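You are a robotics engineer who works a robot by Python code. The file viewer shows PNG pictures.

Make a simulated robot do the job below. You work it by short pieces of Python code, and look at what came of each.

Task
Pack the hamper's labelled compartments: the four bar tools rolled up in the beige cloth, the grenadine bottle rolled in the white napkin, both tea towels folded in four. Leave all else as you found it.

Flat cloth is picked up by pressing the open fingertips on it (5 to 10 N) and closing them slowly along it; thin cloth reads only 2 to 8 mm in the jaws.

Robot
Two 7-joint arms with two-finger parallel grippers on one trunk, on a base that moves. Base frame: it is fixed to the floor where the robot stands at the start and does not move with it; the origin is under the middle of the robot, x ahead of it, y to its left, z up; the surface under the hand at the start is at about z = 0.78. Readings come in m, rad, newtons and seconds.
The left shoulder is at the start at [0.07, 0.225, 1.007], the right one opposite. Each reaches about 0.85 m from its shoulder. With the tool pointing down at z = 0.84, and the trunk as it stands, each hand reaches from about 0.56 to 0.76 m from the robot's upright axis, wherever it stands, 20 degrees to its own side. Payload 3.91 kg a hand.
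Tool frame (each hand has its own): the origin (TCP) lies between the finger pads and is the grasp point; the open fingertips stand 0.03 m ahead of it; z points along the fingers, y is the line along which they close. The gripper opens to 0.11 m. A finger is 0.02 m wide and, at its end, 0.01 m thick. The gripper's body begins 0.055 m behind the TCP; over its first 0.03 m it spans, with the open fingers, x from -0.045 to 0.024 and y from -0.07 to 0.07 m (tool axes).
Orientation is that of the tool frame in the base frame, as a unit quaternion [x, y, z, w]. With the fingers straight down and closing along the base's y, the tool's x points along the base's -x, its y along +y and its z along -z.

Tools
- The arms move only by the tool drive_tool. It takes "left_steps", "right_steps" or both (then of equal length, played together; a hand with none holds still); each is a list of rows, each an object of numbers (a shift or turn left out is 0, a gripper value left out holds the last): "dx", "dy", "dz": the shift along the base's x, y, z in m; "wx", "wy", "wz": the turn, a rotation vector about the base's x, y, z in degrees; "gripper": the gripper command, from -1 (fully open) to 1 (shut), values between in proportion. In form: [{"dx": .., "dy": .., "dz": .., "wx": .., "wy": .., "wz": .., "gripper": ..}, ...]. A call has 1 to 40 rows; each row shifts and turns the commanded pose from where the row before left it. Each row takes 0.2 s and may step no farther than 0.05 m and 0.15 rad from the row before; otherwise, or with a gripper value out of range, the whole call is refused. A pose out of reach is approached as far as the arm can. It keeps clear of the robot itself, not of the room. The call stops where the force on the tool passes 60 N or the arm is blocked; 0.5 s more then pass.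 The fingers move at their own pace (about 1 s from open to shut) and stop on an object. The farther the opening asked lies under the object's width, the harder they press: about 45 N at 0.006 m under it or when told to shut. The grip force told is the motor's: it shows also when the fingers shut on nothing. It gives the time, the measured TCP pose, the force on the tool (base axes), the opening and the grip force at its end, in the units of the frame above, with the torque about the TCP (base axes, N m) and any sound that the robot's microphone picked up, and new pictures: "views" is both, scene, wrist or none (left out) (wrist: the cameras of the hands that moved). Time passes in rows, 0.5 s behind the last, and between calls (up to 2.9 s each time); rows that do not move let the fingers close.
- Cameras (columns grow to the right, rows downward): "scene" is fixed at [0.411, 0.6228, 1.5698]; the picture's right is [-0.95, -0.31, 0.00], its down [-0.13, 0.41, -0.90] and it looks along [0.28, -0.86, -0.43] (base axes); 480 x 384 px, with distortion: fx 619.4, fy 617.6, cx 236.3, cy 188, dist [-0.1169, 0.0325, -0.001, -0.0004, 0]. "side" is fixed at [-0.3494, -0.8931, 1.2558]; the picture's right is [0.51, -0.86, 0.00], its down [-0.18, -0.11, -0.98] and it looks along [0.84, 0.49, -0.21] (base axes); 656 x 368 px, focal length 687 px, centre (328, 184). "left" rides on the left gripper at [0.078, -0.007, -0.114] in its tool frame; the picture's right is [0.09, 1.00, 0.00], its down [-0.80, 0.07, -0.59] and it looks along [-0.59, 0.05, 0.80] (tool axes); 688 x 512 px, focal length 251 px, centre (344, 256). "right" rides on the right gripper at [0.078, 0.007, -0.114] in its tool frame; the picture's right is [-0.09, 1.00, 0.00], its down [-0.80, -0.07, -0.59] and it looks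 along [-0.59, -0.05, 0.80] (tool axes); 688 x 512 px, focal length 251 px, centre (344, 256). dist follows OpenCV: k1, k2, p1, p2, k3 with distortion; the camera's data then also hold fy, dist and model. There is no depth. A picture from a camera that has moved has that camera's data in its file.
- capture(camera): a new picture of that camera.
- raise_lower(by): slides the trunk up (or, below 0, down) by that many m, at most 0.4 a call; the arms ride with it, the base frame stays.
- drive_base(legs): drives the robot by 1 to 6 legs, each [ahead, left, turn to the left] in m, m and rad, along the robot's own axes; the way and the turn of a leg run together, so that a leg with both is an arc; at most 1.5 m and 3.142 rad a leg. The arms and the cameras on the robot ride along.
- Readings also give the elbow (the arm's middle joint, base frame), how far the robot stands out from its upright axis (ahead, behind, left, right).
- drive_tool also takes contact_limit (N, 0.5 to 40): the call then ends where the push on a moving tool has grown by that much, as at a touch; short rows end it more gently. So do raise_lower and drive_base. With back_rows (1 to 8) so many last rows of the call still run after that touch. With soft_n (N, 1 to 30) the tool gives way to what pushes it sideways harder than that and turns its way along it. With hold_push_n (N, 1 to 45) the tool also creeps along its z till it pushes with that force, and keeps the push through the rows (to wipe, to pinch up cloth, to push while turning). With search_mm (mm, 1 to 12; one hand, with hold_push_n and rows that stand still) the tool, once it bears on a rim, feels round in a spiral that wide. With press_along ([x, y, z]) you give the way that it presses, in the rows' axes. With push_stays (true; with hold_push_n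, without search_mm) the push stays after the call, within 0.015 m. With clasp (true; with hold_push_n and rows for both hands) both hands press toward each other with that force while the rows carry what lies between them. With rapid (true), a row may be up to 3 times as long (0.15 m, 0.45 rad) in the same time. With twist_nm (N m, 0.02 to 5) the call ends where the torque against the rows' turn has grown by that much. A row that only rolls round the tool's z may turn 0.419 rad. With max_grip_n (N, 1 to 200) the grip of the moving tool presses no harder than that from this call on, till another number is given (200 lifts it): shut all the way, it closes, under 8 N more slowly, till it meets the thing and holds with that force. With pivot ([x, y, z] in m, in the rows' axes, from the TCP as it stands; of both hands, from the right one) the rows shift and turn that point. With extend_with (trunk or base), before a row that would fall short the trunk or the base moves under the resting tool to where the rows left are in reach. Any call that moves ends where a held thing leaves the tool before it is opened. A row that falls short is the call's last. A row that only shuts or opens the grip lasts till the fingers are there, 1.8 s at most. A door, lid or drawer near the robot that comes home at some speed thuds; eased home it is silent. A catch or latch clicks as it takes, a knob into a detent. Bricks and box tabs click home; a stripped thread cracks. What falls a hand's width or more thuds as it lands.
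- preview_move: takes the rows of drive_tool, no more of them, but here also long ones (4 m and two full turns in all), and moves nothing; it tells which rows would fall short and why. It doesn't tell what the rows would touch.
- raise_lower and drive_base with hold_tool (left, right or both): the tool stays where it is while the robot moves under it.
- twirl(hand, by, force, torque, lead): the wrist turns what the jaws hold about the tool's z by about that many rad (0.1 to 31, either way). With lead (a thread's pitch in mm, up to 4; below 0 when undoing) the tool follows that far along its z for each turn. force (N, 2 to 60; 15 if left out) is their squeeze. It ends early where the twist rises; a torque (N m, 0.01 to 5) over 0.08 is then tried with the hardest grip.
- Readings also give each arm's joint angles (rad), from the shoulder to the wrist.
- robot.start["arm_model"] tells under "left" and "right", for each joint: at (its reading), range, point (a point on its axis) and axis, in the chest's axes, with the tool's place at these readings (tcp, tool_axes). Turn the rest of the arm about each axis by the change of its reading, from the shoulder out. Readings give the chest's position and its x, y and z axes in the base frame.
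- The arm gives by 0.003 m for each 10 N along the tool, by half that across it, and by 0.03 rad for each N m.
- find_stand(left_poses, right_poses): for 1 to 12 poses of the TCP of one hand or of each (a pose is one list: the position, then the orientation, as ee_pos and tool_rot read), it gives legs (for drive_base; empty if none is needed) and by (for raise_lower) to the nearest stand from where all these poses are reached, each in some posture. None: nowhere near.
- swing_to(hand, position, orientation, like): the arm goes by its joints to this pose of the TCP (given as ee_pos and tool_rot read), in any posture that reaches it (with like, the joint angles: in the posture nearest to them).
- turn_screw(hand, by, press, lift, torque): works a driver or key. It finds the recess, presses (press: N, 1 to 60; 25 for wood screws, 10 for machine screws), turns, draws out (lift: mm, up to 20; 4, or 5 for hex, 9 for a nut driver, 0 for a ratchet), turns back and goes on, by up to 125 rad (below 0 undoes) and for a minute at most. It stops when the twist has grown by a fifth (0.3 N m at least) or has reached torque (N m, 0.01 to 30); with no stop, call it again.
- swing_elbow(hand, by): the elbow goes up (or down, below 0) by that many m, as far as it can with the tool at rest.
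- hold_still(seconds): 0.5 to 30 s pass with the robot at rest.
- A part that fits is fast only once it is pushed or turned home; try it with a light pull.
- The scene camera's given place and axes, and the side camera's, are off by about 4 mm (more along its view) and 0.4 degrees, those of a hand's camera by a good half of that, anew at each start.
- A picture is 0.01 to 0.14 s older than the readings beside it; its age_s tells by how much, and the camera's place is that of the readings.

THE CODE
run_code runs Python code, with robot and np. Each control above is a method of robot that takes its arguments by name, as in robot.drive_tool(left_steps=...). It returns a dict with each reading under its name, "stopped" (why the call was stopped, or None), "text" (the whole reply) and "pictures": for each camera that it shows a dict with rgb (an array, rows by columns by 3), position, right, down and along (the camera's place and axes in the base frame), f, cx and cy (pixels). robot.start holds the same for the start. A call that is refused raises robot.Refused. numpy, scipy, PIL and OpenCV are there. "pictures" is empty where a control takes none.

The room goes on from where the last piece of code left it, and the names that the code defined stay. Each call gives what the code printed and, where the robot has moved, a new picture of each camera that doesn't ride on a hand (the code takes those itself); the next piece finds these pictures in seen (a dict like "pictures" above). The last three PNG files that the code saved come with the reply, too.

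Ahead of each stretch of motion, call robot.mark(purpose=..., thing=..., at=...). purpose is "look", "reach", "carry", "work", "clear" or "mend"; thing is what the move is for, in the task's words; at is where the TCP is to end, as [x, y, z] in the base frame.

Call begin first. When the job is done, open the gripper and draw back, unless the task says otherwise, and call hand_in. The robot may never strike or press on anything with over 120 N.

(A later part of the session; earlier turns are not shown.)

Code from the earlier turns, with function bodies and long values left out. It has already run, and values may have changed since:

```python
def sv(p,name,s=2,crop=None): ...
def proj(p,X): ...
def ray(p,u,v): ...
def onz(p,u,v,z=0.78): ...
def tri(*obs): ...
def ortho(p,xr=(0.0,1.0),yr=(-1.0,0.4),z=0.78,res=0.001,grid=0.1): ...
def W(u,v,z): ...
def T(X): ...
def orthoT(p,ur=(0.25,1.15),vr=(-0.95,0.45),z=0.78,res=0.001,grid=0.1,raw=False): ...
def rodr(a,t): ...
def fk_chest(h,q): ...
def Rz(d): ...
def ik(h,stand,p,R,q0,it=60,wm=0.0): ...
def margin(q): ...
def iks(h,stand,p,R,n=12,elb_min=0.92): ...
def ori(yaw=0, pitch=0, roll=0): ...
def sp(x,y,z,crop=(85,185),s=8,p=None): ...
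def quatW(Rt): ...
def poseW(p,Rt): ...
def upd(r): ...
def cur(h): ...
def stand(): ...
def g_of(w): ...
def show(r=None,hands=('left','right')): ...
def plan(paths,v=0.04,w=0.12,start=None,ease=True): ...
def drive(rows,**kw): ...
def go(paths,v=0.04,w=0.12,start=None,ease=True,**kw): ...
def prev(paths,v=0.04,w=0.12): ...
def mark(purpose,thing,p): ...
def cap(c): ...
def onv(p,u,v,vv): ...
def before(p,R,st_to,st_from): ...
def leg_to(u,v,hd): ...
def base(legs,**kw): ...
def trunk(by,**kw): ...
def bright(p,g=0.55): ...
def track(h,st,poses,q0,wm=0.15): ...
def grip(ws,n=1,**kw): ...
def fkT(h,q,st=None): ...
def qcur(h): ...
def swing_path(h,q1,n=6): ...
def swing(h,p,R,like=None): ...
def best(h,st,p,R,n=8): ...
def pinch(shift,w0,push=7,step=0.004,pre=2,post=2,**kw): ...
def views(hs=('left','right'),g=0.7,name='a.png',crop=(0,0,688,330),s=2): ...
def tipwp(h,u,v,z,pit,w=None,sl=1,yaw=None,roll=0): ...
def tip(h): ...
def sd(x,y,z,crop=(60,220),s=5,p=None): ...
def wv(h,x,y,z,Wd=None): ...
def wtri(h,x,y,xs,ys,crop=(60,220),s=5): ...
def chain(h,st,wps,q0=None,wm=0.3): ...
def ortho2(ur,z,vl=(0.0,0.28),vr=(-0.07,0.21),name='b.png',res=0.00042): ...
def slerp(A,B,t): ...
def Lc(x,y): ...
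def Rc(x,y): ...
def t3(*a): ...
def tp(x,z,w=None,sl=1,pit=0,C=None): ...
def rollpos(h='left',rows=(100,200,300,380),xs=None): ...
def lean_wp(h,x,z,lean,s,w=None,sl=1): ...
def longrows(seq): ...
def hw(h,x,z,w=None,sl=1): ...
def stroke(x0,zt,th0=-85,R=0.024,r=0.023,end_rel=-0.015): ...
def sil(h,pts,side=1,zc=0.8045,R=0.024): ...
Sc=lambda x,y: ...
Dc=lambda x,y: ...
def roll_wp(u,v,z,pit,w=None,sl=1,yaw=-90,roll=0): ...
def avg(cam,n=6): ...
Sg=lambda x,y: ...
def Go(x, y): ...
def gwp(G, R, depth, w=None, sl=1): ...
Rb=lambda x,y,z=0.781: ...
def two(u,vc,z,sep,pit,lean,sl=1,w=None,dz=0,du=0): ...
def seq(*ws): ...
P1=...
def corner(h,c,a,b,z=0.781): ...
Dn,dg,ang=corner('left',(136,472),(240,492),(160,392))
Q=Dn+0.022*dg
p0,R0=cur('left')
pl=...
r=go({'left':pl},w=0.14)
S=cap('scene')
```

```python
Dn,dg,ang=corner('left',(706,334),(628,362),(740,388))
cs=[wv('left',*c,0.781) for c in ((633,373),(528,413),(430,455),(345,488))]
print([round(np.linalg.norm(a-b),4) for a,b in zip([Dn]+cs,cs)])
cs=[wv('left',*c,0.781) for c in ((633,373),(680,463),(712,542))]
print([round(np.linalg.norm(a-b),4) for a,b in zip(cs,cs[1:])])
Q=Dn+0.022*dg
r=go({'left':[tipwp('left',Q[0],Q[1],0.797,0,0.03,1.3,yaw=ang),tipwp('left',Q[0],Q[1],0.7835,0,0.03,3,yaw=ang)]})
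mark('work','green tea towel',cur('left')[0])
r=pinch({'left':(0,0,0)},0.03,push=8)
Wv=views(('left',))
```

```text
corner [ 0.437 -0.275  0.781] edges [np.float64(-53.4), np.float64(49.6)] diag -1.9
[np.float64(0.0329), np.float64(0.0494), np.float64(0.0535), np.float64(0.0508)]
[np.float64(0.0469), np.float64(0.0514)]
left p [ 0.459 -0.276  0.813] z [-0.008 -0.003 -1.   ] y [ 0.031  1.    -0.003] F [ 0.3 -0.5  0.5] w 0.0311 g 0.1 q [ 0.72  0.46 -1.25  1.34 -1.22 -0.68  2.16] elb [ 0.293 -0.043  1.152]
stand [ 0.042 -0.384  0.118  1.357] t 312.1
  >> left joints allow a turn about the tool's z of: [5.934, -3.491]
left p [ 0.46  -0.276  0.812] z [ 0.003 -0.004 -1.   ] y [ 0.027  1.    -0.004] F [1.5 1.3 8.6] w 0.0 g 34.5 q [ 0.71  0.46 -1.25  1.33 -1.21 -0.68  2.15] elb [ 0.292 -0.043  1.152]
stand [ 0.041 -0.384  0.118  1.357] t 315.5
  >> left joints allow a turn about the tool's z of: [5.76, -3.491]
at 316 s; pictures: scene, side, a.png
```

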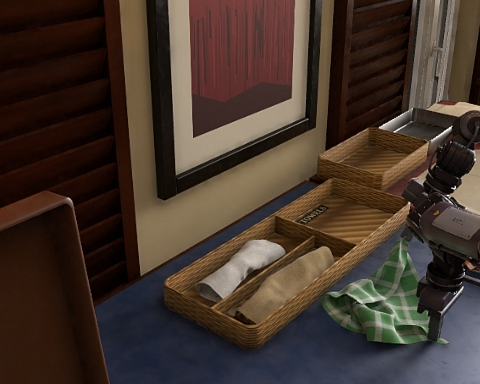

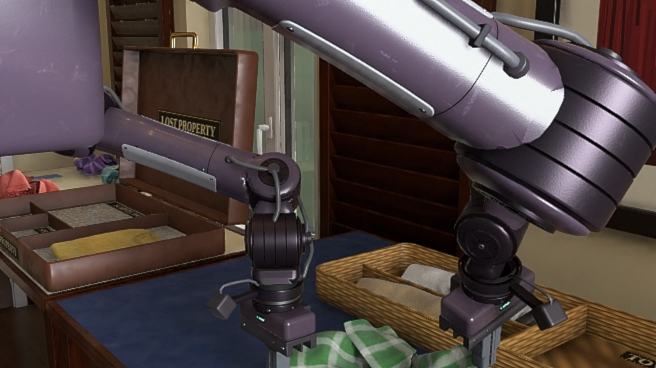

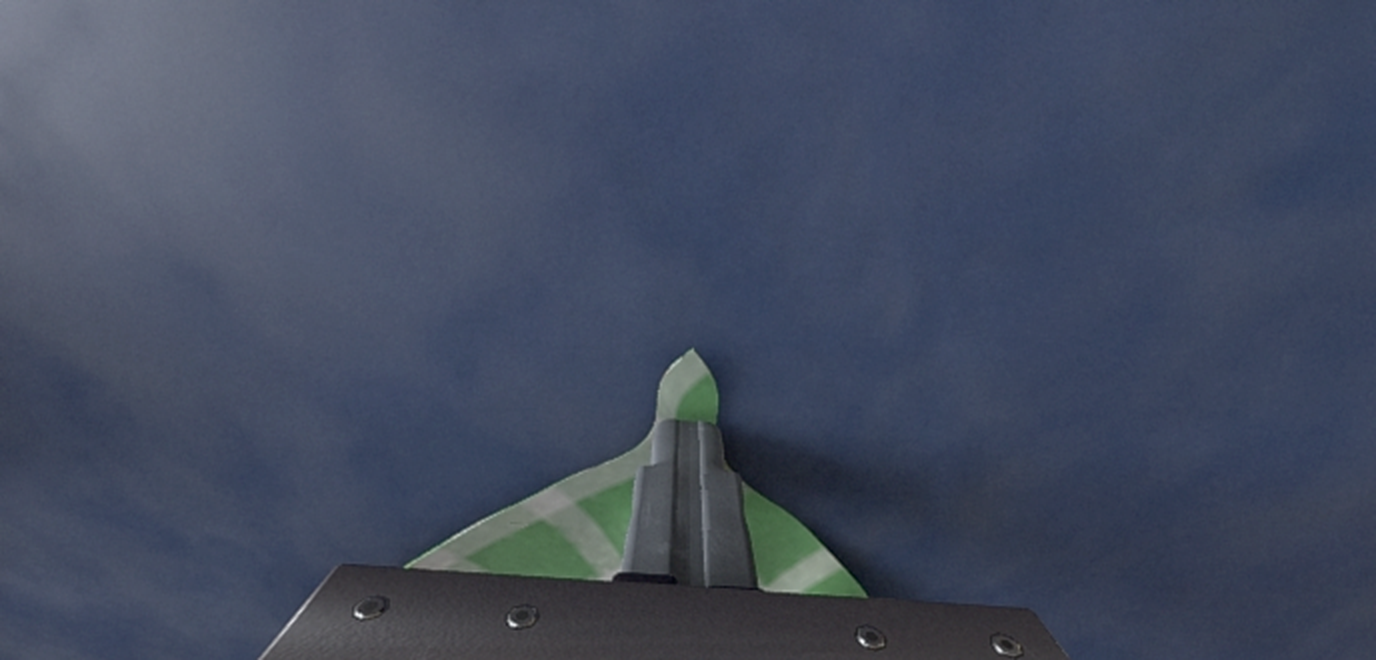

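```python
mark('mend','green tea towel',cur('left')[0])
r=go({'left':[tipwp('left',Q[0],Q[1],0.793,0,0.0,3,yaw=ang),tipwp('left',Q[0],Q[1],0.797,0,0.045,1,yaw=ang)]})
r=drive({'left':[{'dx':0.0}]})
Wv=views(('left',),crop=(200,120,480,300),s=4.5); S=cap('scene')
sv(bright(S,0.6),'s.png',10,(380,290,480,370))
```

```text
left p [ 0.458 -0.275  0.824] z [-0.005  0.003 -1.   ] y [0.033 0.999 0.003] F [ 2.1 -0.4  0.2] w 0.0451 g 0.0 q [ 0.72  0.47 -1.24  1.37 -1.26 -0.69  2.2 ] elb [ 0.293 -0.04   1.154]
stand [ 0.042 -0.384  0.118  1.357] t 317.2
  >> left joints allow a turn about the tool's z of: [5.934, -3.665]
at 318 s; pictures: scene, side, a.png, s.png
```

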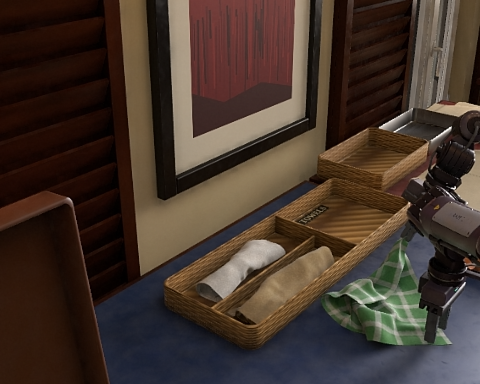

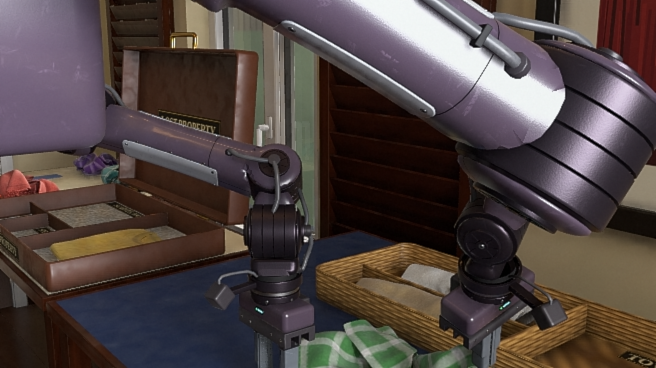

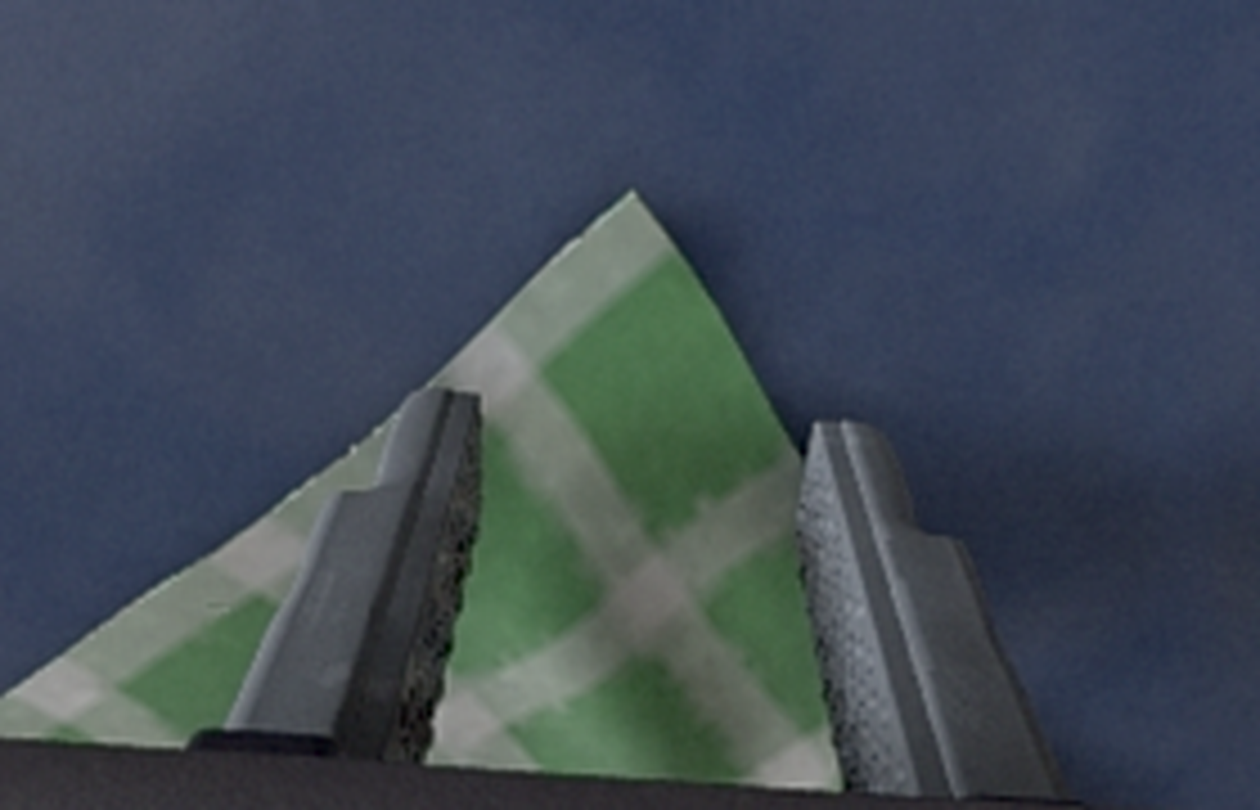

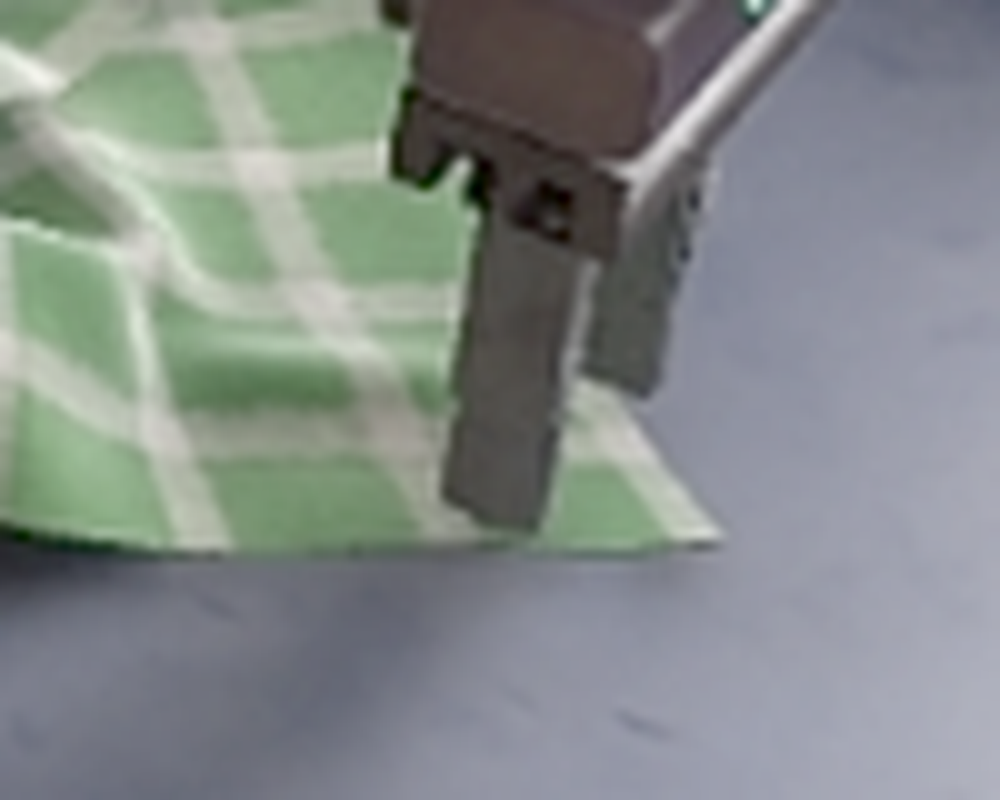

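```python
cv=lambda x,y:(2*(200+x/4.5),2*(120+y/4.5))
Dn,dg,ang2=corner('left',cv(632,190),cv(400,410),cv(800,455),z=0.782)
Q=Dn+0.032*dg; print(Q)
r=go({'left':[tipwp('left',Q[0],Q[1],0.7835,0,0.045,4,yaw=ang2)]})
r=pinch({'left':(0,0,0)},0.045,push=7,step=0.0045)
Wv=views(('left',),crop=(200,120,480,300),s=4.5)
```

```text
corner [ 0.425 -0.279  0.782] edges [np.float64(-44.5), np.float64(35.8)] diag -4.3
[ 0.457 -0.282  0.782]
left p [ 0.456 -0.282  0.813] z [-0.004 -0.001 -1.   ] y [ 0.074  0.997 -0.001] F [2.9 1.  0.5] w 0.0451 g 0.0 q [ 0.71  0.45 -1.26  1.34 -1.22 -0.69  2.13] elb [ 0.293 -0.045  1.151]
stand [ 0.042 -0.384  0.118  1.357] t 318.8
  >> left joints allow a turn about the tool's z of: [5.76, -3.491]
left p [ 0.457 -0.282  0.812] z [ 0.001 -0.004 -1.   ] y [ 0.076  0.997 -0.004] F [1.1 0.7 8.3] w 0.0021 g 44.9 q [ 0.71  0.45 -1.25  1.34 -1.21 -0.69  2.12] elb [ 0.294 -0.046  1.151]
stand [ 0.041 -0.384  0.118  1.357] t 323.8
  >> left joints allow a turn about the tool's z of: [5.76, -3.491]
at 324 s; pictures: scene, side, a.png
```

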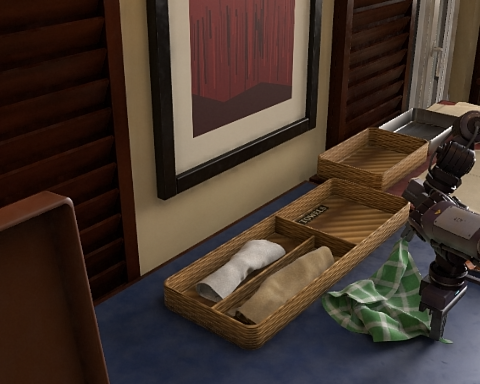

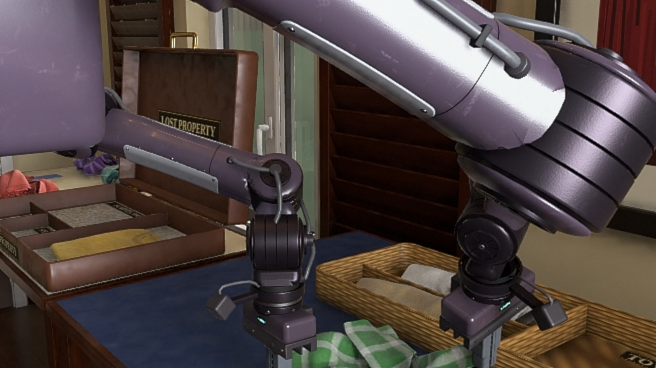

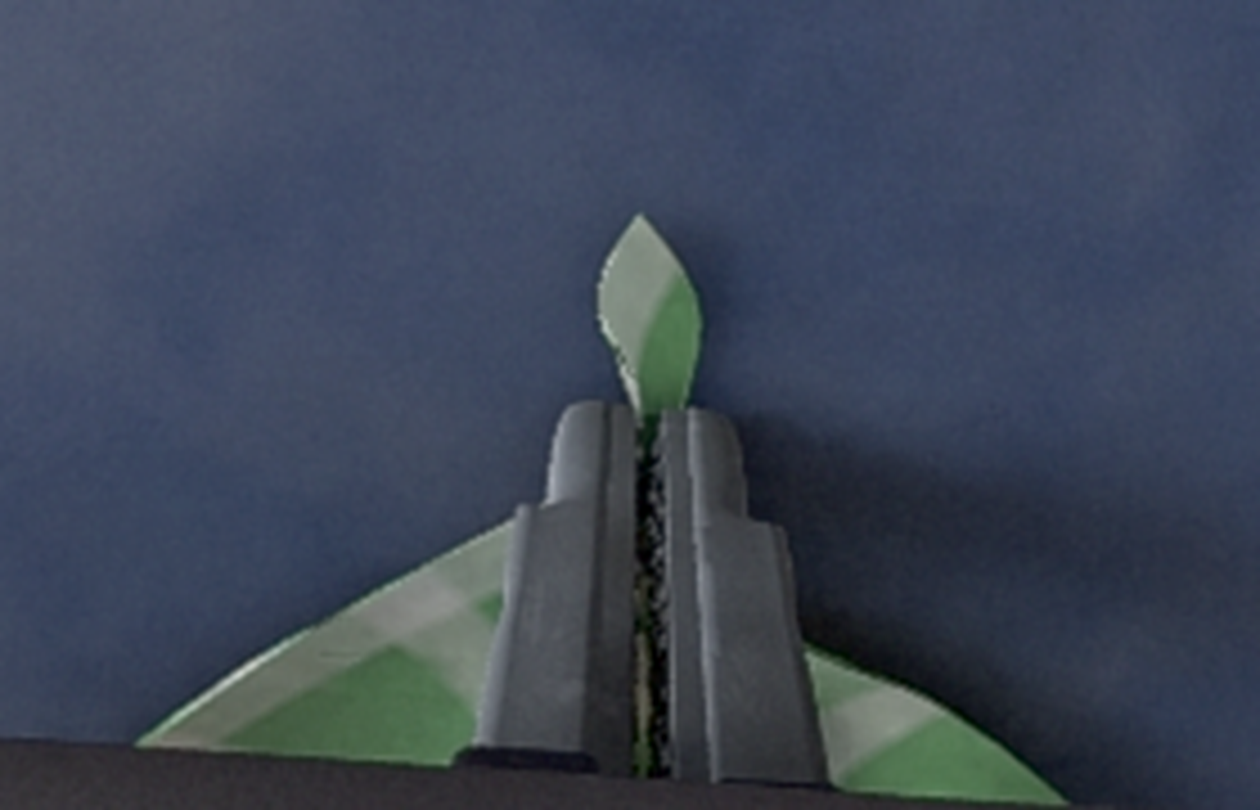

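```python
w1=two(0.52,-0.36,0.97,0.24,20,20,du=-0.04,dz=-0.015); w1['left']=gwp((0.48,-0.245,0.955),ori(-50,15,-15),0.010)
w0={'left':gwp((0.459,-0.278,0.82),ori(-10,2,-2),0.010),'right':gwp((0.615,-0.483,0.885),ori(90,18,15),0.008)}
P1=seq(w0,w1,two(0.485,-0.35,1.14,0.275,33,28))
r=prev(P1,w=0.13)
if 'every row' in r['text']:
    mark('work','green tea towel',P1['left'][-1][0])
    r=go(P1,w=0.13)
    Wv=views(); S=cap('scene'); Sd=cap('side')
    sv(bright(S,0.6),'s.png',5,(380,110,480,330)); sv(Sd,'d.png',3.5,(200,60,480,368))
```

```text
rows 14
every row is in reach
left p [ 0.473 -0.203  1.153] z [ 0.539 -0.394 -0.744] y [0.842 0.253 0.476] F [-3.3 -2.   0.2] w 0.0018 g 45.4 q [ 0.93  1.42 -0.92  2.42 -0.94 -0.26  1.  ] elb [0.162 0.136 1.331]
right p [ 0.473 -0.495  1.157] z [ 0.542  0.388 -0.746] y [-0.84   0.251 -0.48 ] F [-3.   0.8 -0.3] w 0.0021 g 45.6 q [ 1.    1.08 -0.93  2.4  -1.19 -0.47  1.2 ] elb [ 0.243 -0.866  1.284]
stand [ 0.04  -0.384  0.118  1.357] t 327.2
  >> left joints allow a turn about the tool's z of: [4.014, -1.92] | right joints allow a turn about the tool's z of: [1.745, -4.189]
at 328 s; pictures: scene, side, a.png, s.png, d.png
```

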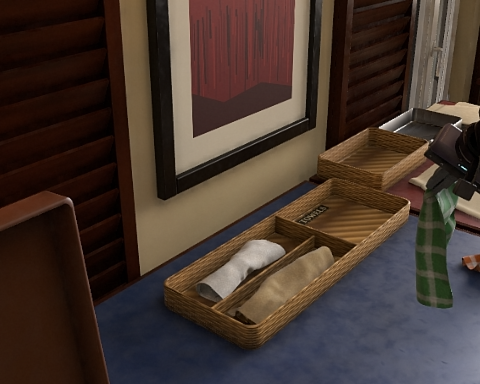

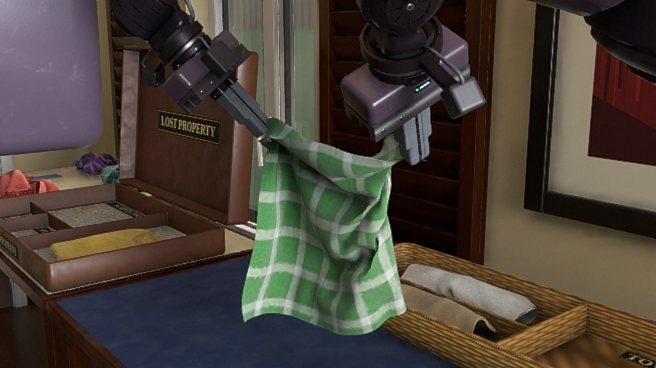

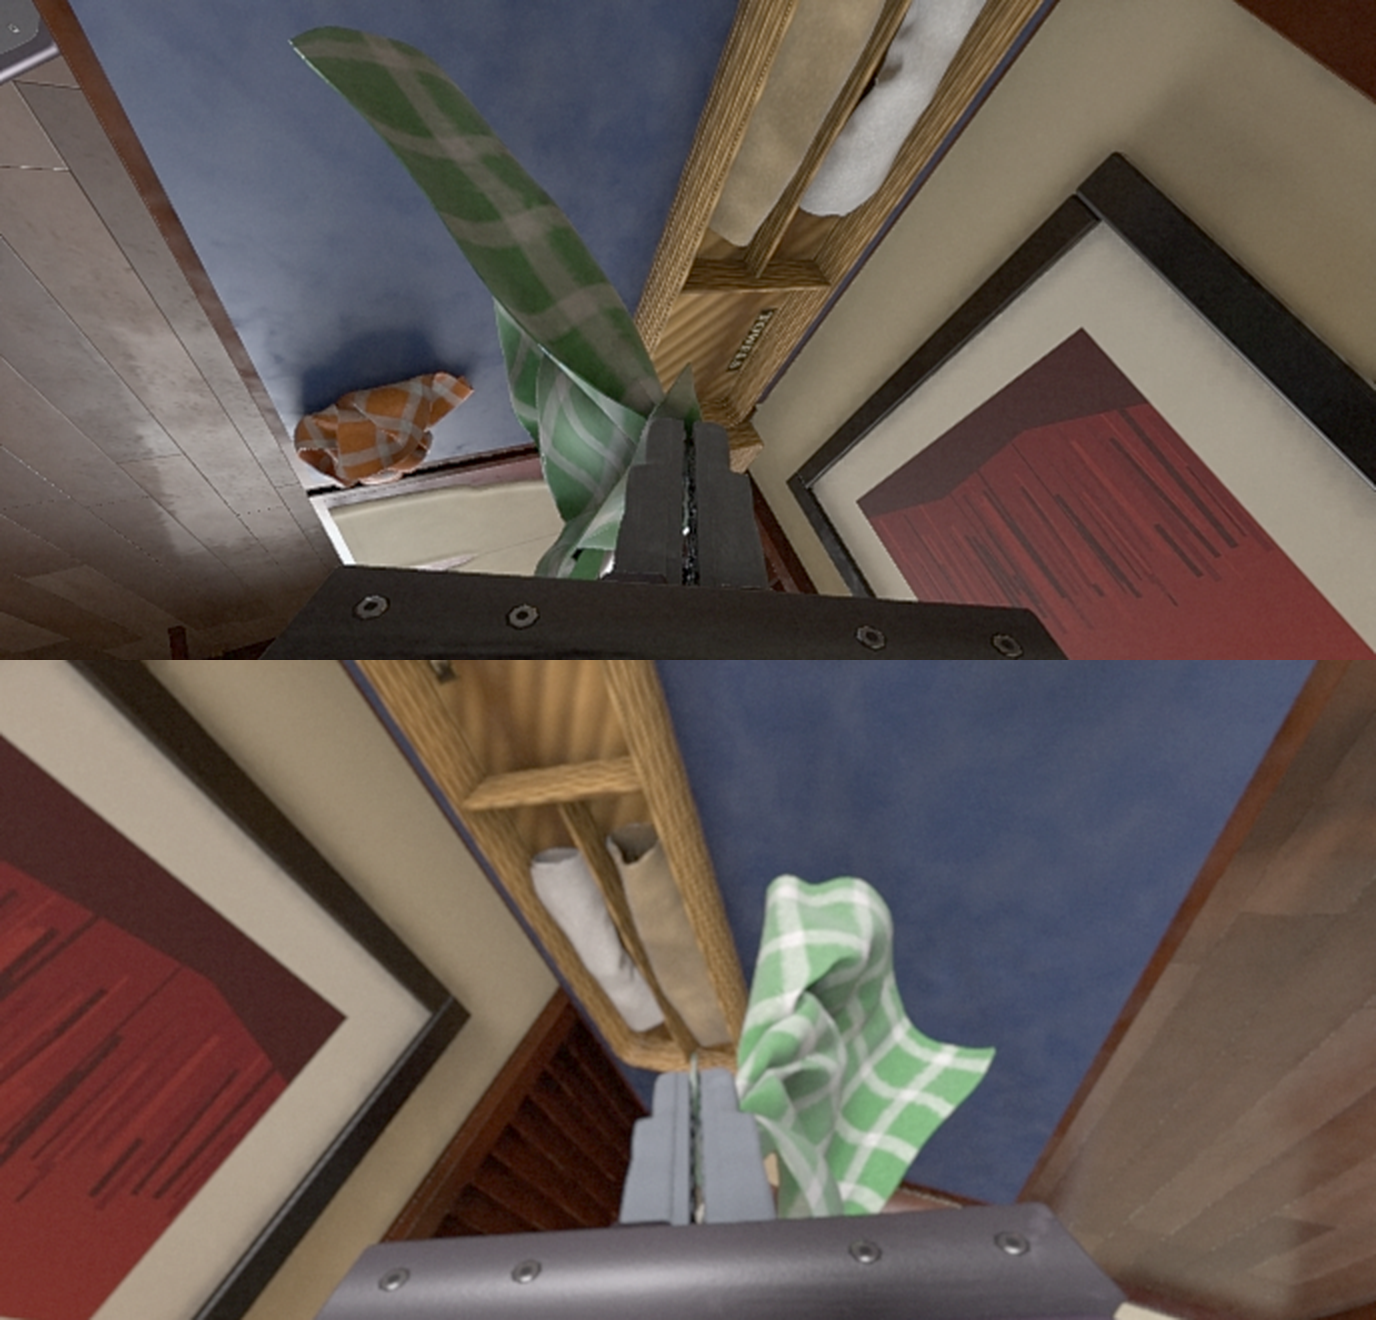

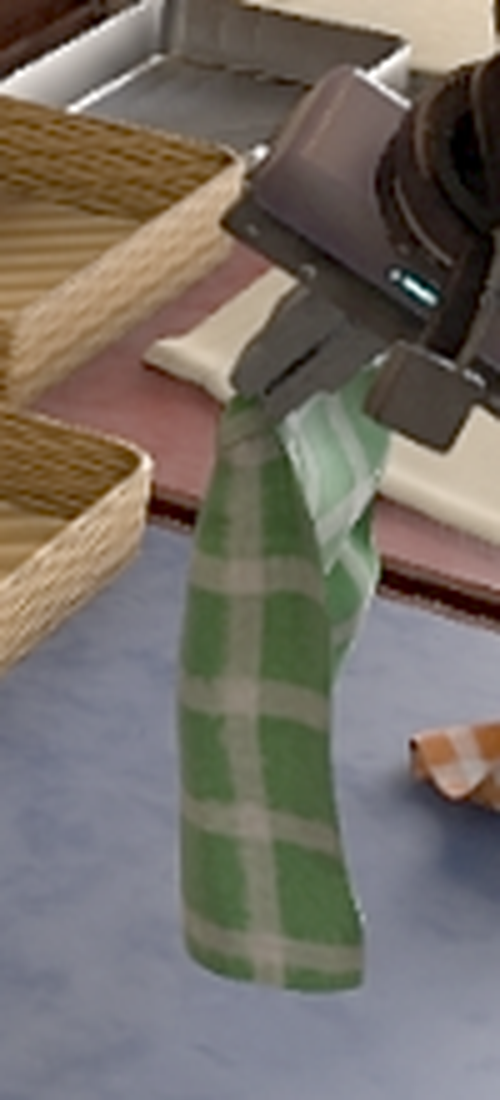

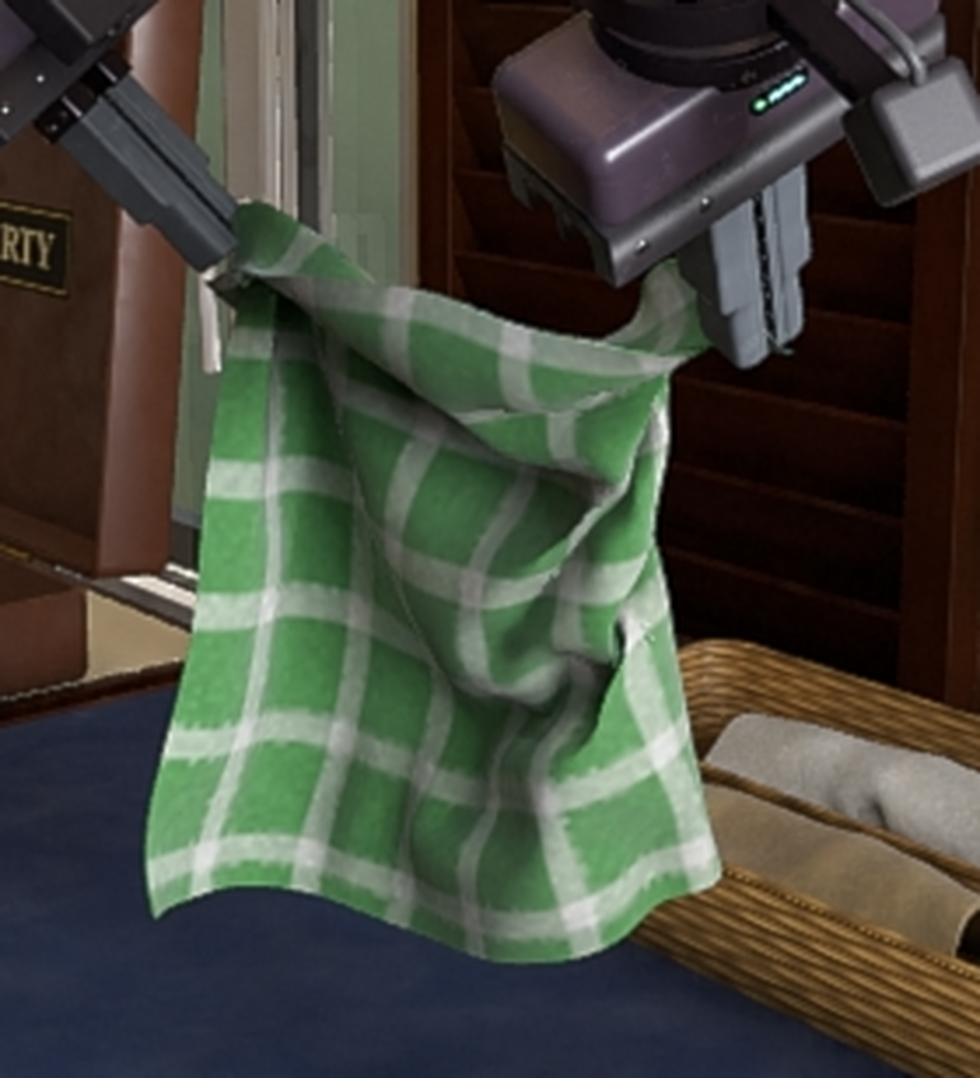

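```python
P1=seq(two(0.485,-0.35,1.14,0.303,33,28,3))
r=prev(P1)
if 'every row' in r['text']:
    r=go(P1)
    Wv=views(); S=cap('scene'); Sd=cap('side')
    sv(bright(S,0.6),'s.png',5,(380,110,480,330)); sv(Sd,'d.png',3.5,(200,60,480,368))
```

```text
rows 4
every row is in reach
left p [ 0.474 -0.192  1.155] z [ 0.548 -0.394 -0.738] y [0.836 0.255 0.485] F [-0.5 -1.6 -0.6] w 0.0018 g 45.0 q [ 0.92  1.48 -0.92  2.42 -0.89 -0.23  0.96] elb [0.15  0.139 1.341]
right p [ 0.474 -0.51   1.156] z [ 0.545  0.394 -0.74 ] y [-0.839  0.254 -0.482] F [-2.6  1.7 -1.5] w 0.0021 g 44.8 q [ 0.97  1.15 -0.91  2.4  -1.13 -0.43  1.14] elb [ 0.225 -0.877  1.291]
stand [ 0.04  -0.383  0.118  1.357] t 332.0
  >> left joints allow a turn about the tool's z of: [3.84, -1.92] | right joints allow a turn about the tool's z of: [1.92, -4.189]
at 333 s; pictures: scene, side, a.png, s.png, d.png
```

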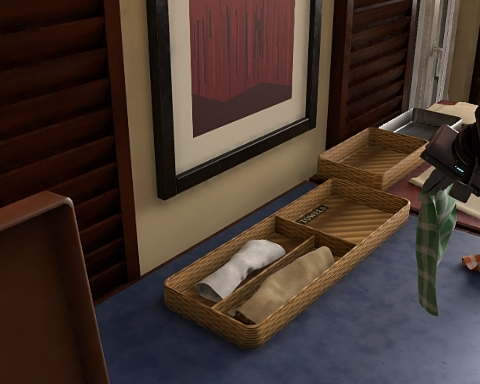

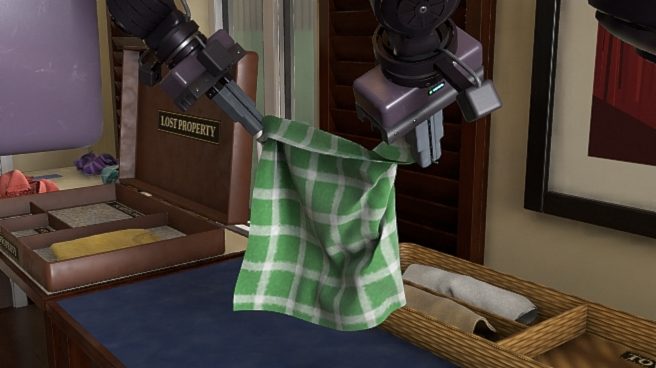

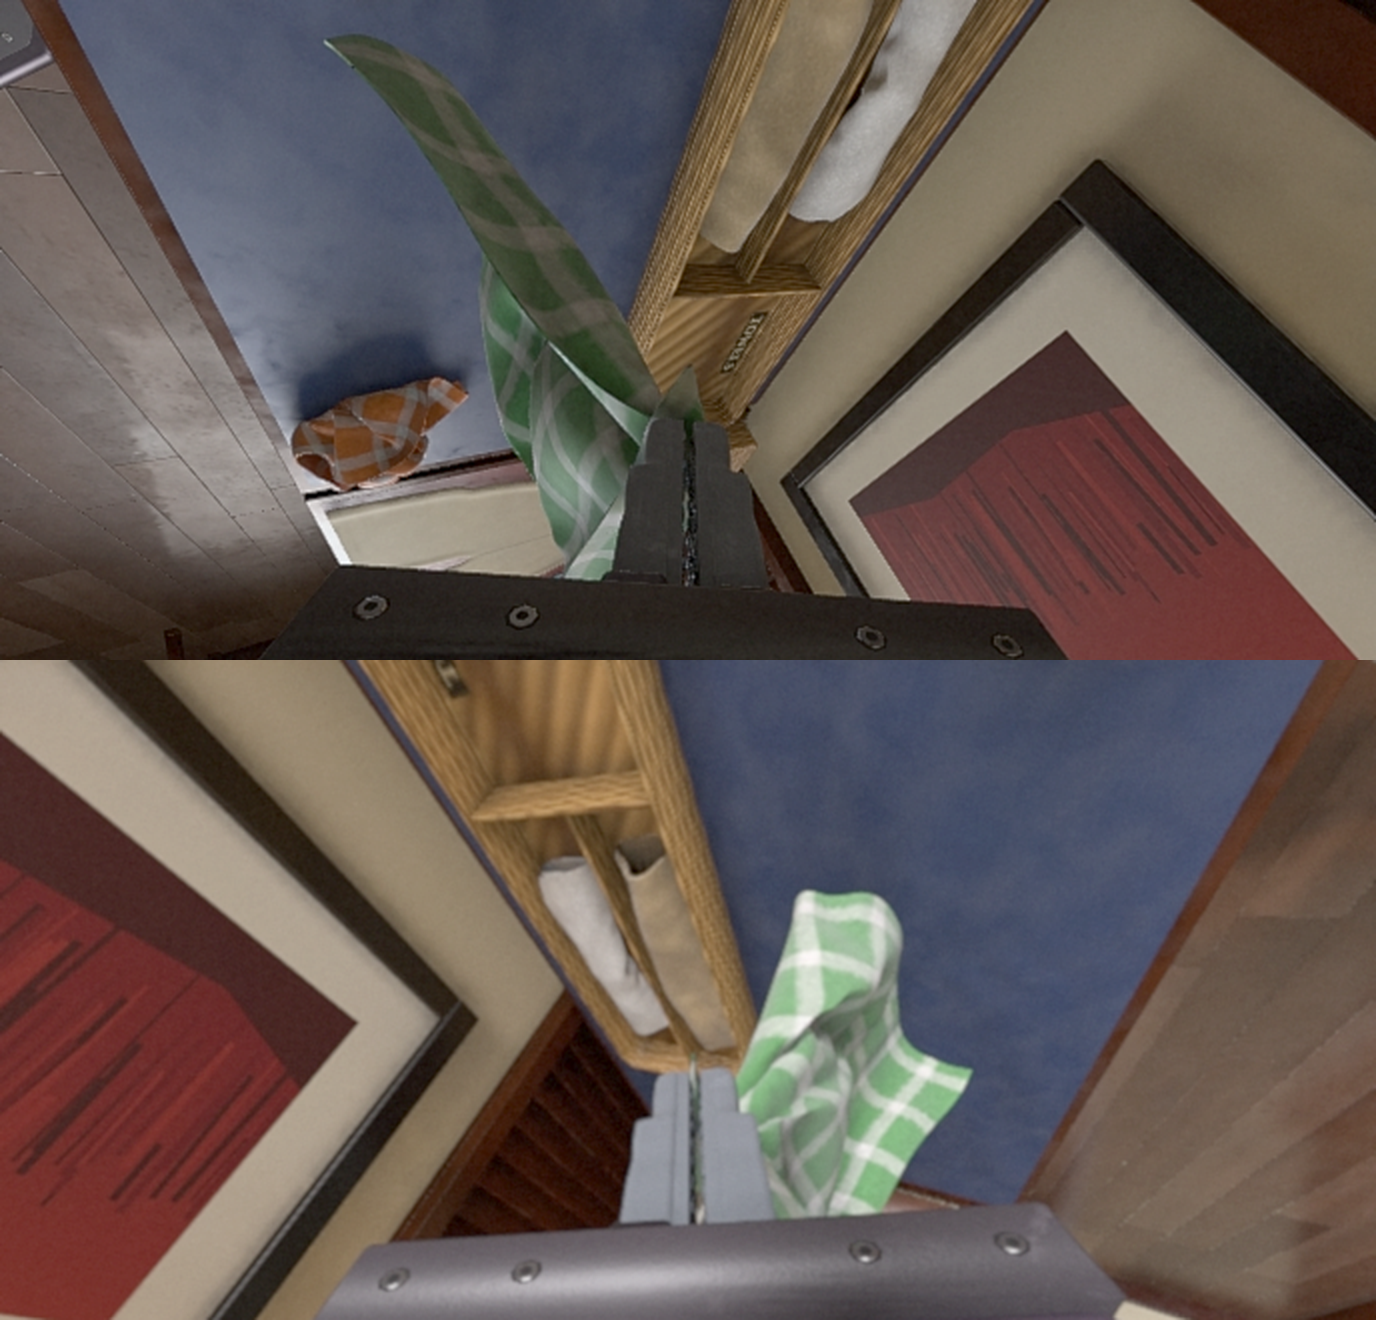

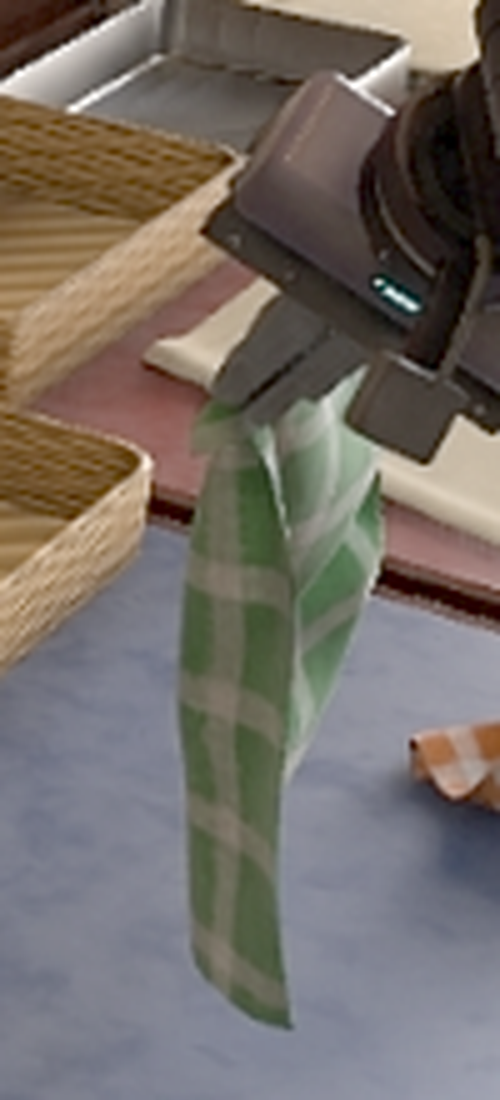

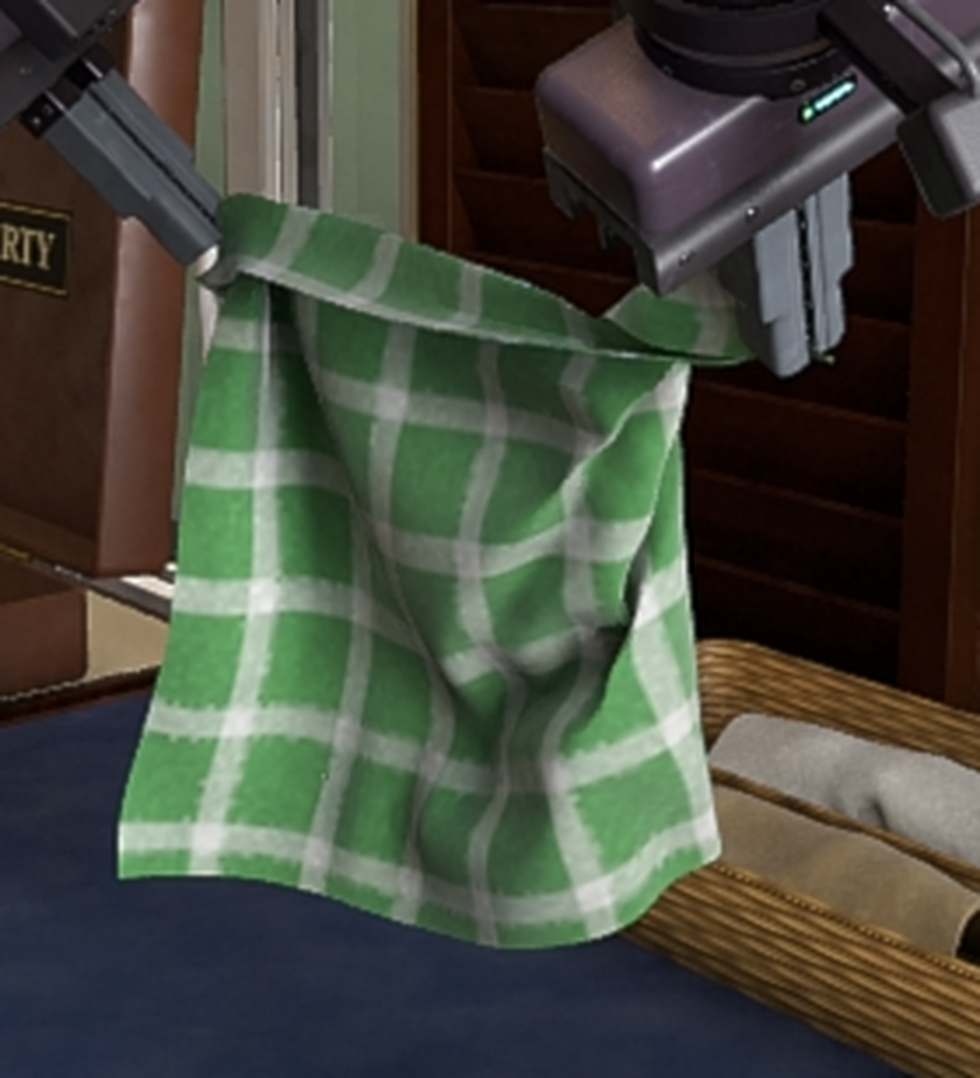

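```python
Dc=lambda x,y:(Sd,200+x/3.5,60+y/3.5)
Rr=lambda x,y:(Wv['right'],x/2,(y-660)/2)
print('E',t3(Dc(120,878),(S,380+290/5,110+1027/5),Rr(971,1070)))
print('fold bottom',t3(Dc(720,858),Rr(802,893)))
print('stripe5',t3(Dc(595,930),Rr(882,897)))
print('stripe1',t3(Dc(205,875),Rr(942,1066)))
print(tip('left'),tip('right'))
sv(Wv['right'],'b.png',6,(330,100,510,290))
```

```text
E (array([ 0.438, -0.207,  0.886]), array([0.005, 0.006, 0.006]))
fold bottom (array([ 0.539, -0.425,  0.939]), array([0.001, 0.001]))
stripe5 (array([ 0.499, -0.406,  0.918]), array([0.001, 0.001]))
stripe1 (array([ 0.458, -0.228,  0.893]), array([0.002, 0.002]))
[ 0.491 -0.203  1.133] [ 0.49  -0.498  1.134]
at 333 s; pictures: b.png
```

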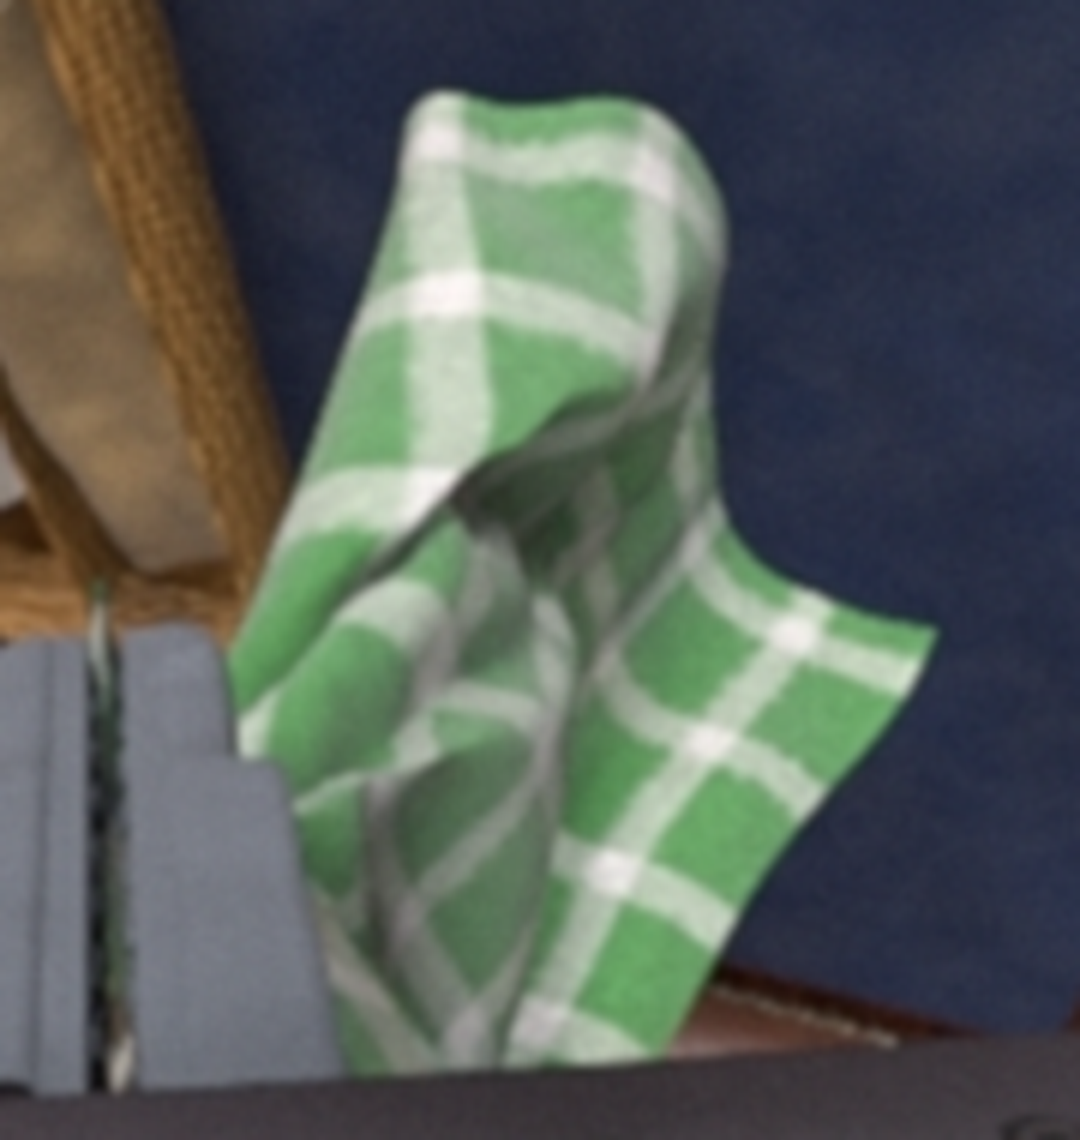

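```python
P1=seq(two(0.60,-0.33,1.12,0.30,28,26),two(0.65,-0.315,1.055,0.30,24,24),two(0.605,-0.31,0.995,0.30,22,22,1.3),two(0.52,-0.31,0.92,0.30,18,20,1.3),two(0.44,-0.31,0.85,0.30,14,18,1.3),two(0.385,-0.31,0.815,0.30,10,15,1.3))
r=prev(P1)
if 'every row' in r['text']:
    mark('mend','green tea towel',P1['left'][-1][0])
    r=go(P1)
    Wv=views(); S=cap('scene'); Sd=cap('side')
    sv(bright(S,0.6),'s.png',7,(320,240,480,384))
```

```text
rows 19
every row is in reach
left p [ 0.381 -0.155  0.834] z [ 0.176 -0.254 -0.951] y [0.984 0.045 0.17 ] F [-0.5 -0.5  0.5] w 0.0018 g 44.7 q [ 0.52  1.15 -1.35  1.87 -0.59 -0.4   0.35] elb [0.18  0.107 1.238]
right p [ 0.381 -0.466  0.837] z [ 0.177  0.257 -0.95 ] y [-0.984  0.045 -0.171] F [-1.  -0.2  0.4] w 0.0021 g 45.1 q [ 0.6   0.78 -1.42  1.84 -0.7  -0.68  0.56] elb [ 0.236 -0.806  1.171]
stand [ 0.04  -0.383  0.118  1.357] t 338.2
  >> left joints allow a turn about the tool's z of: [3.491, -2.793] | right joints allow a turn about the tool's z of: [4.189, -4.189]
at 338 s; pictures: scene, side, a.png, s.png
```

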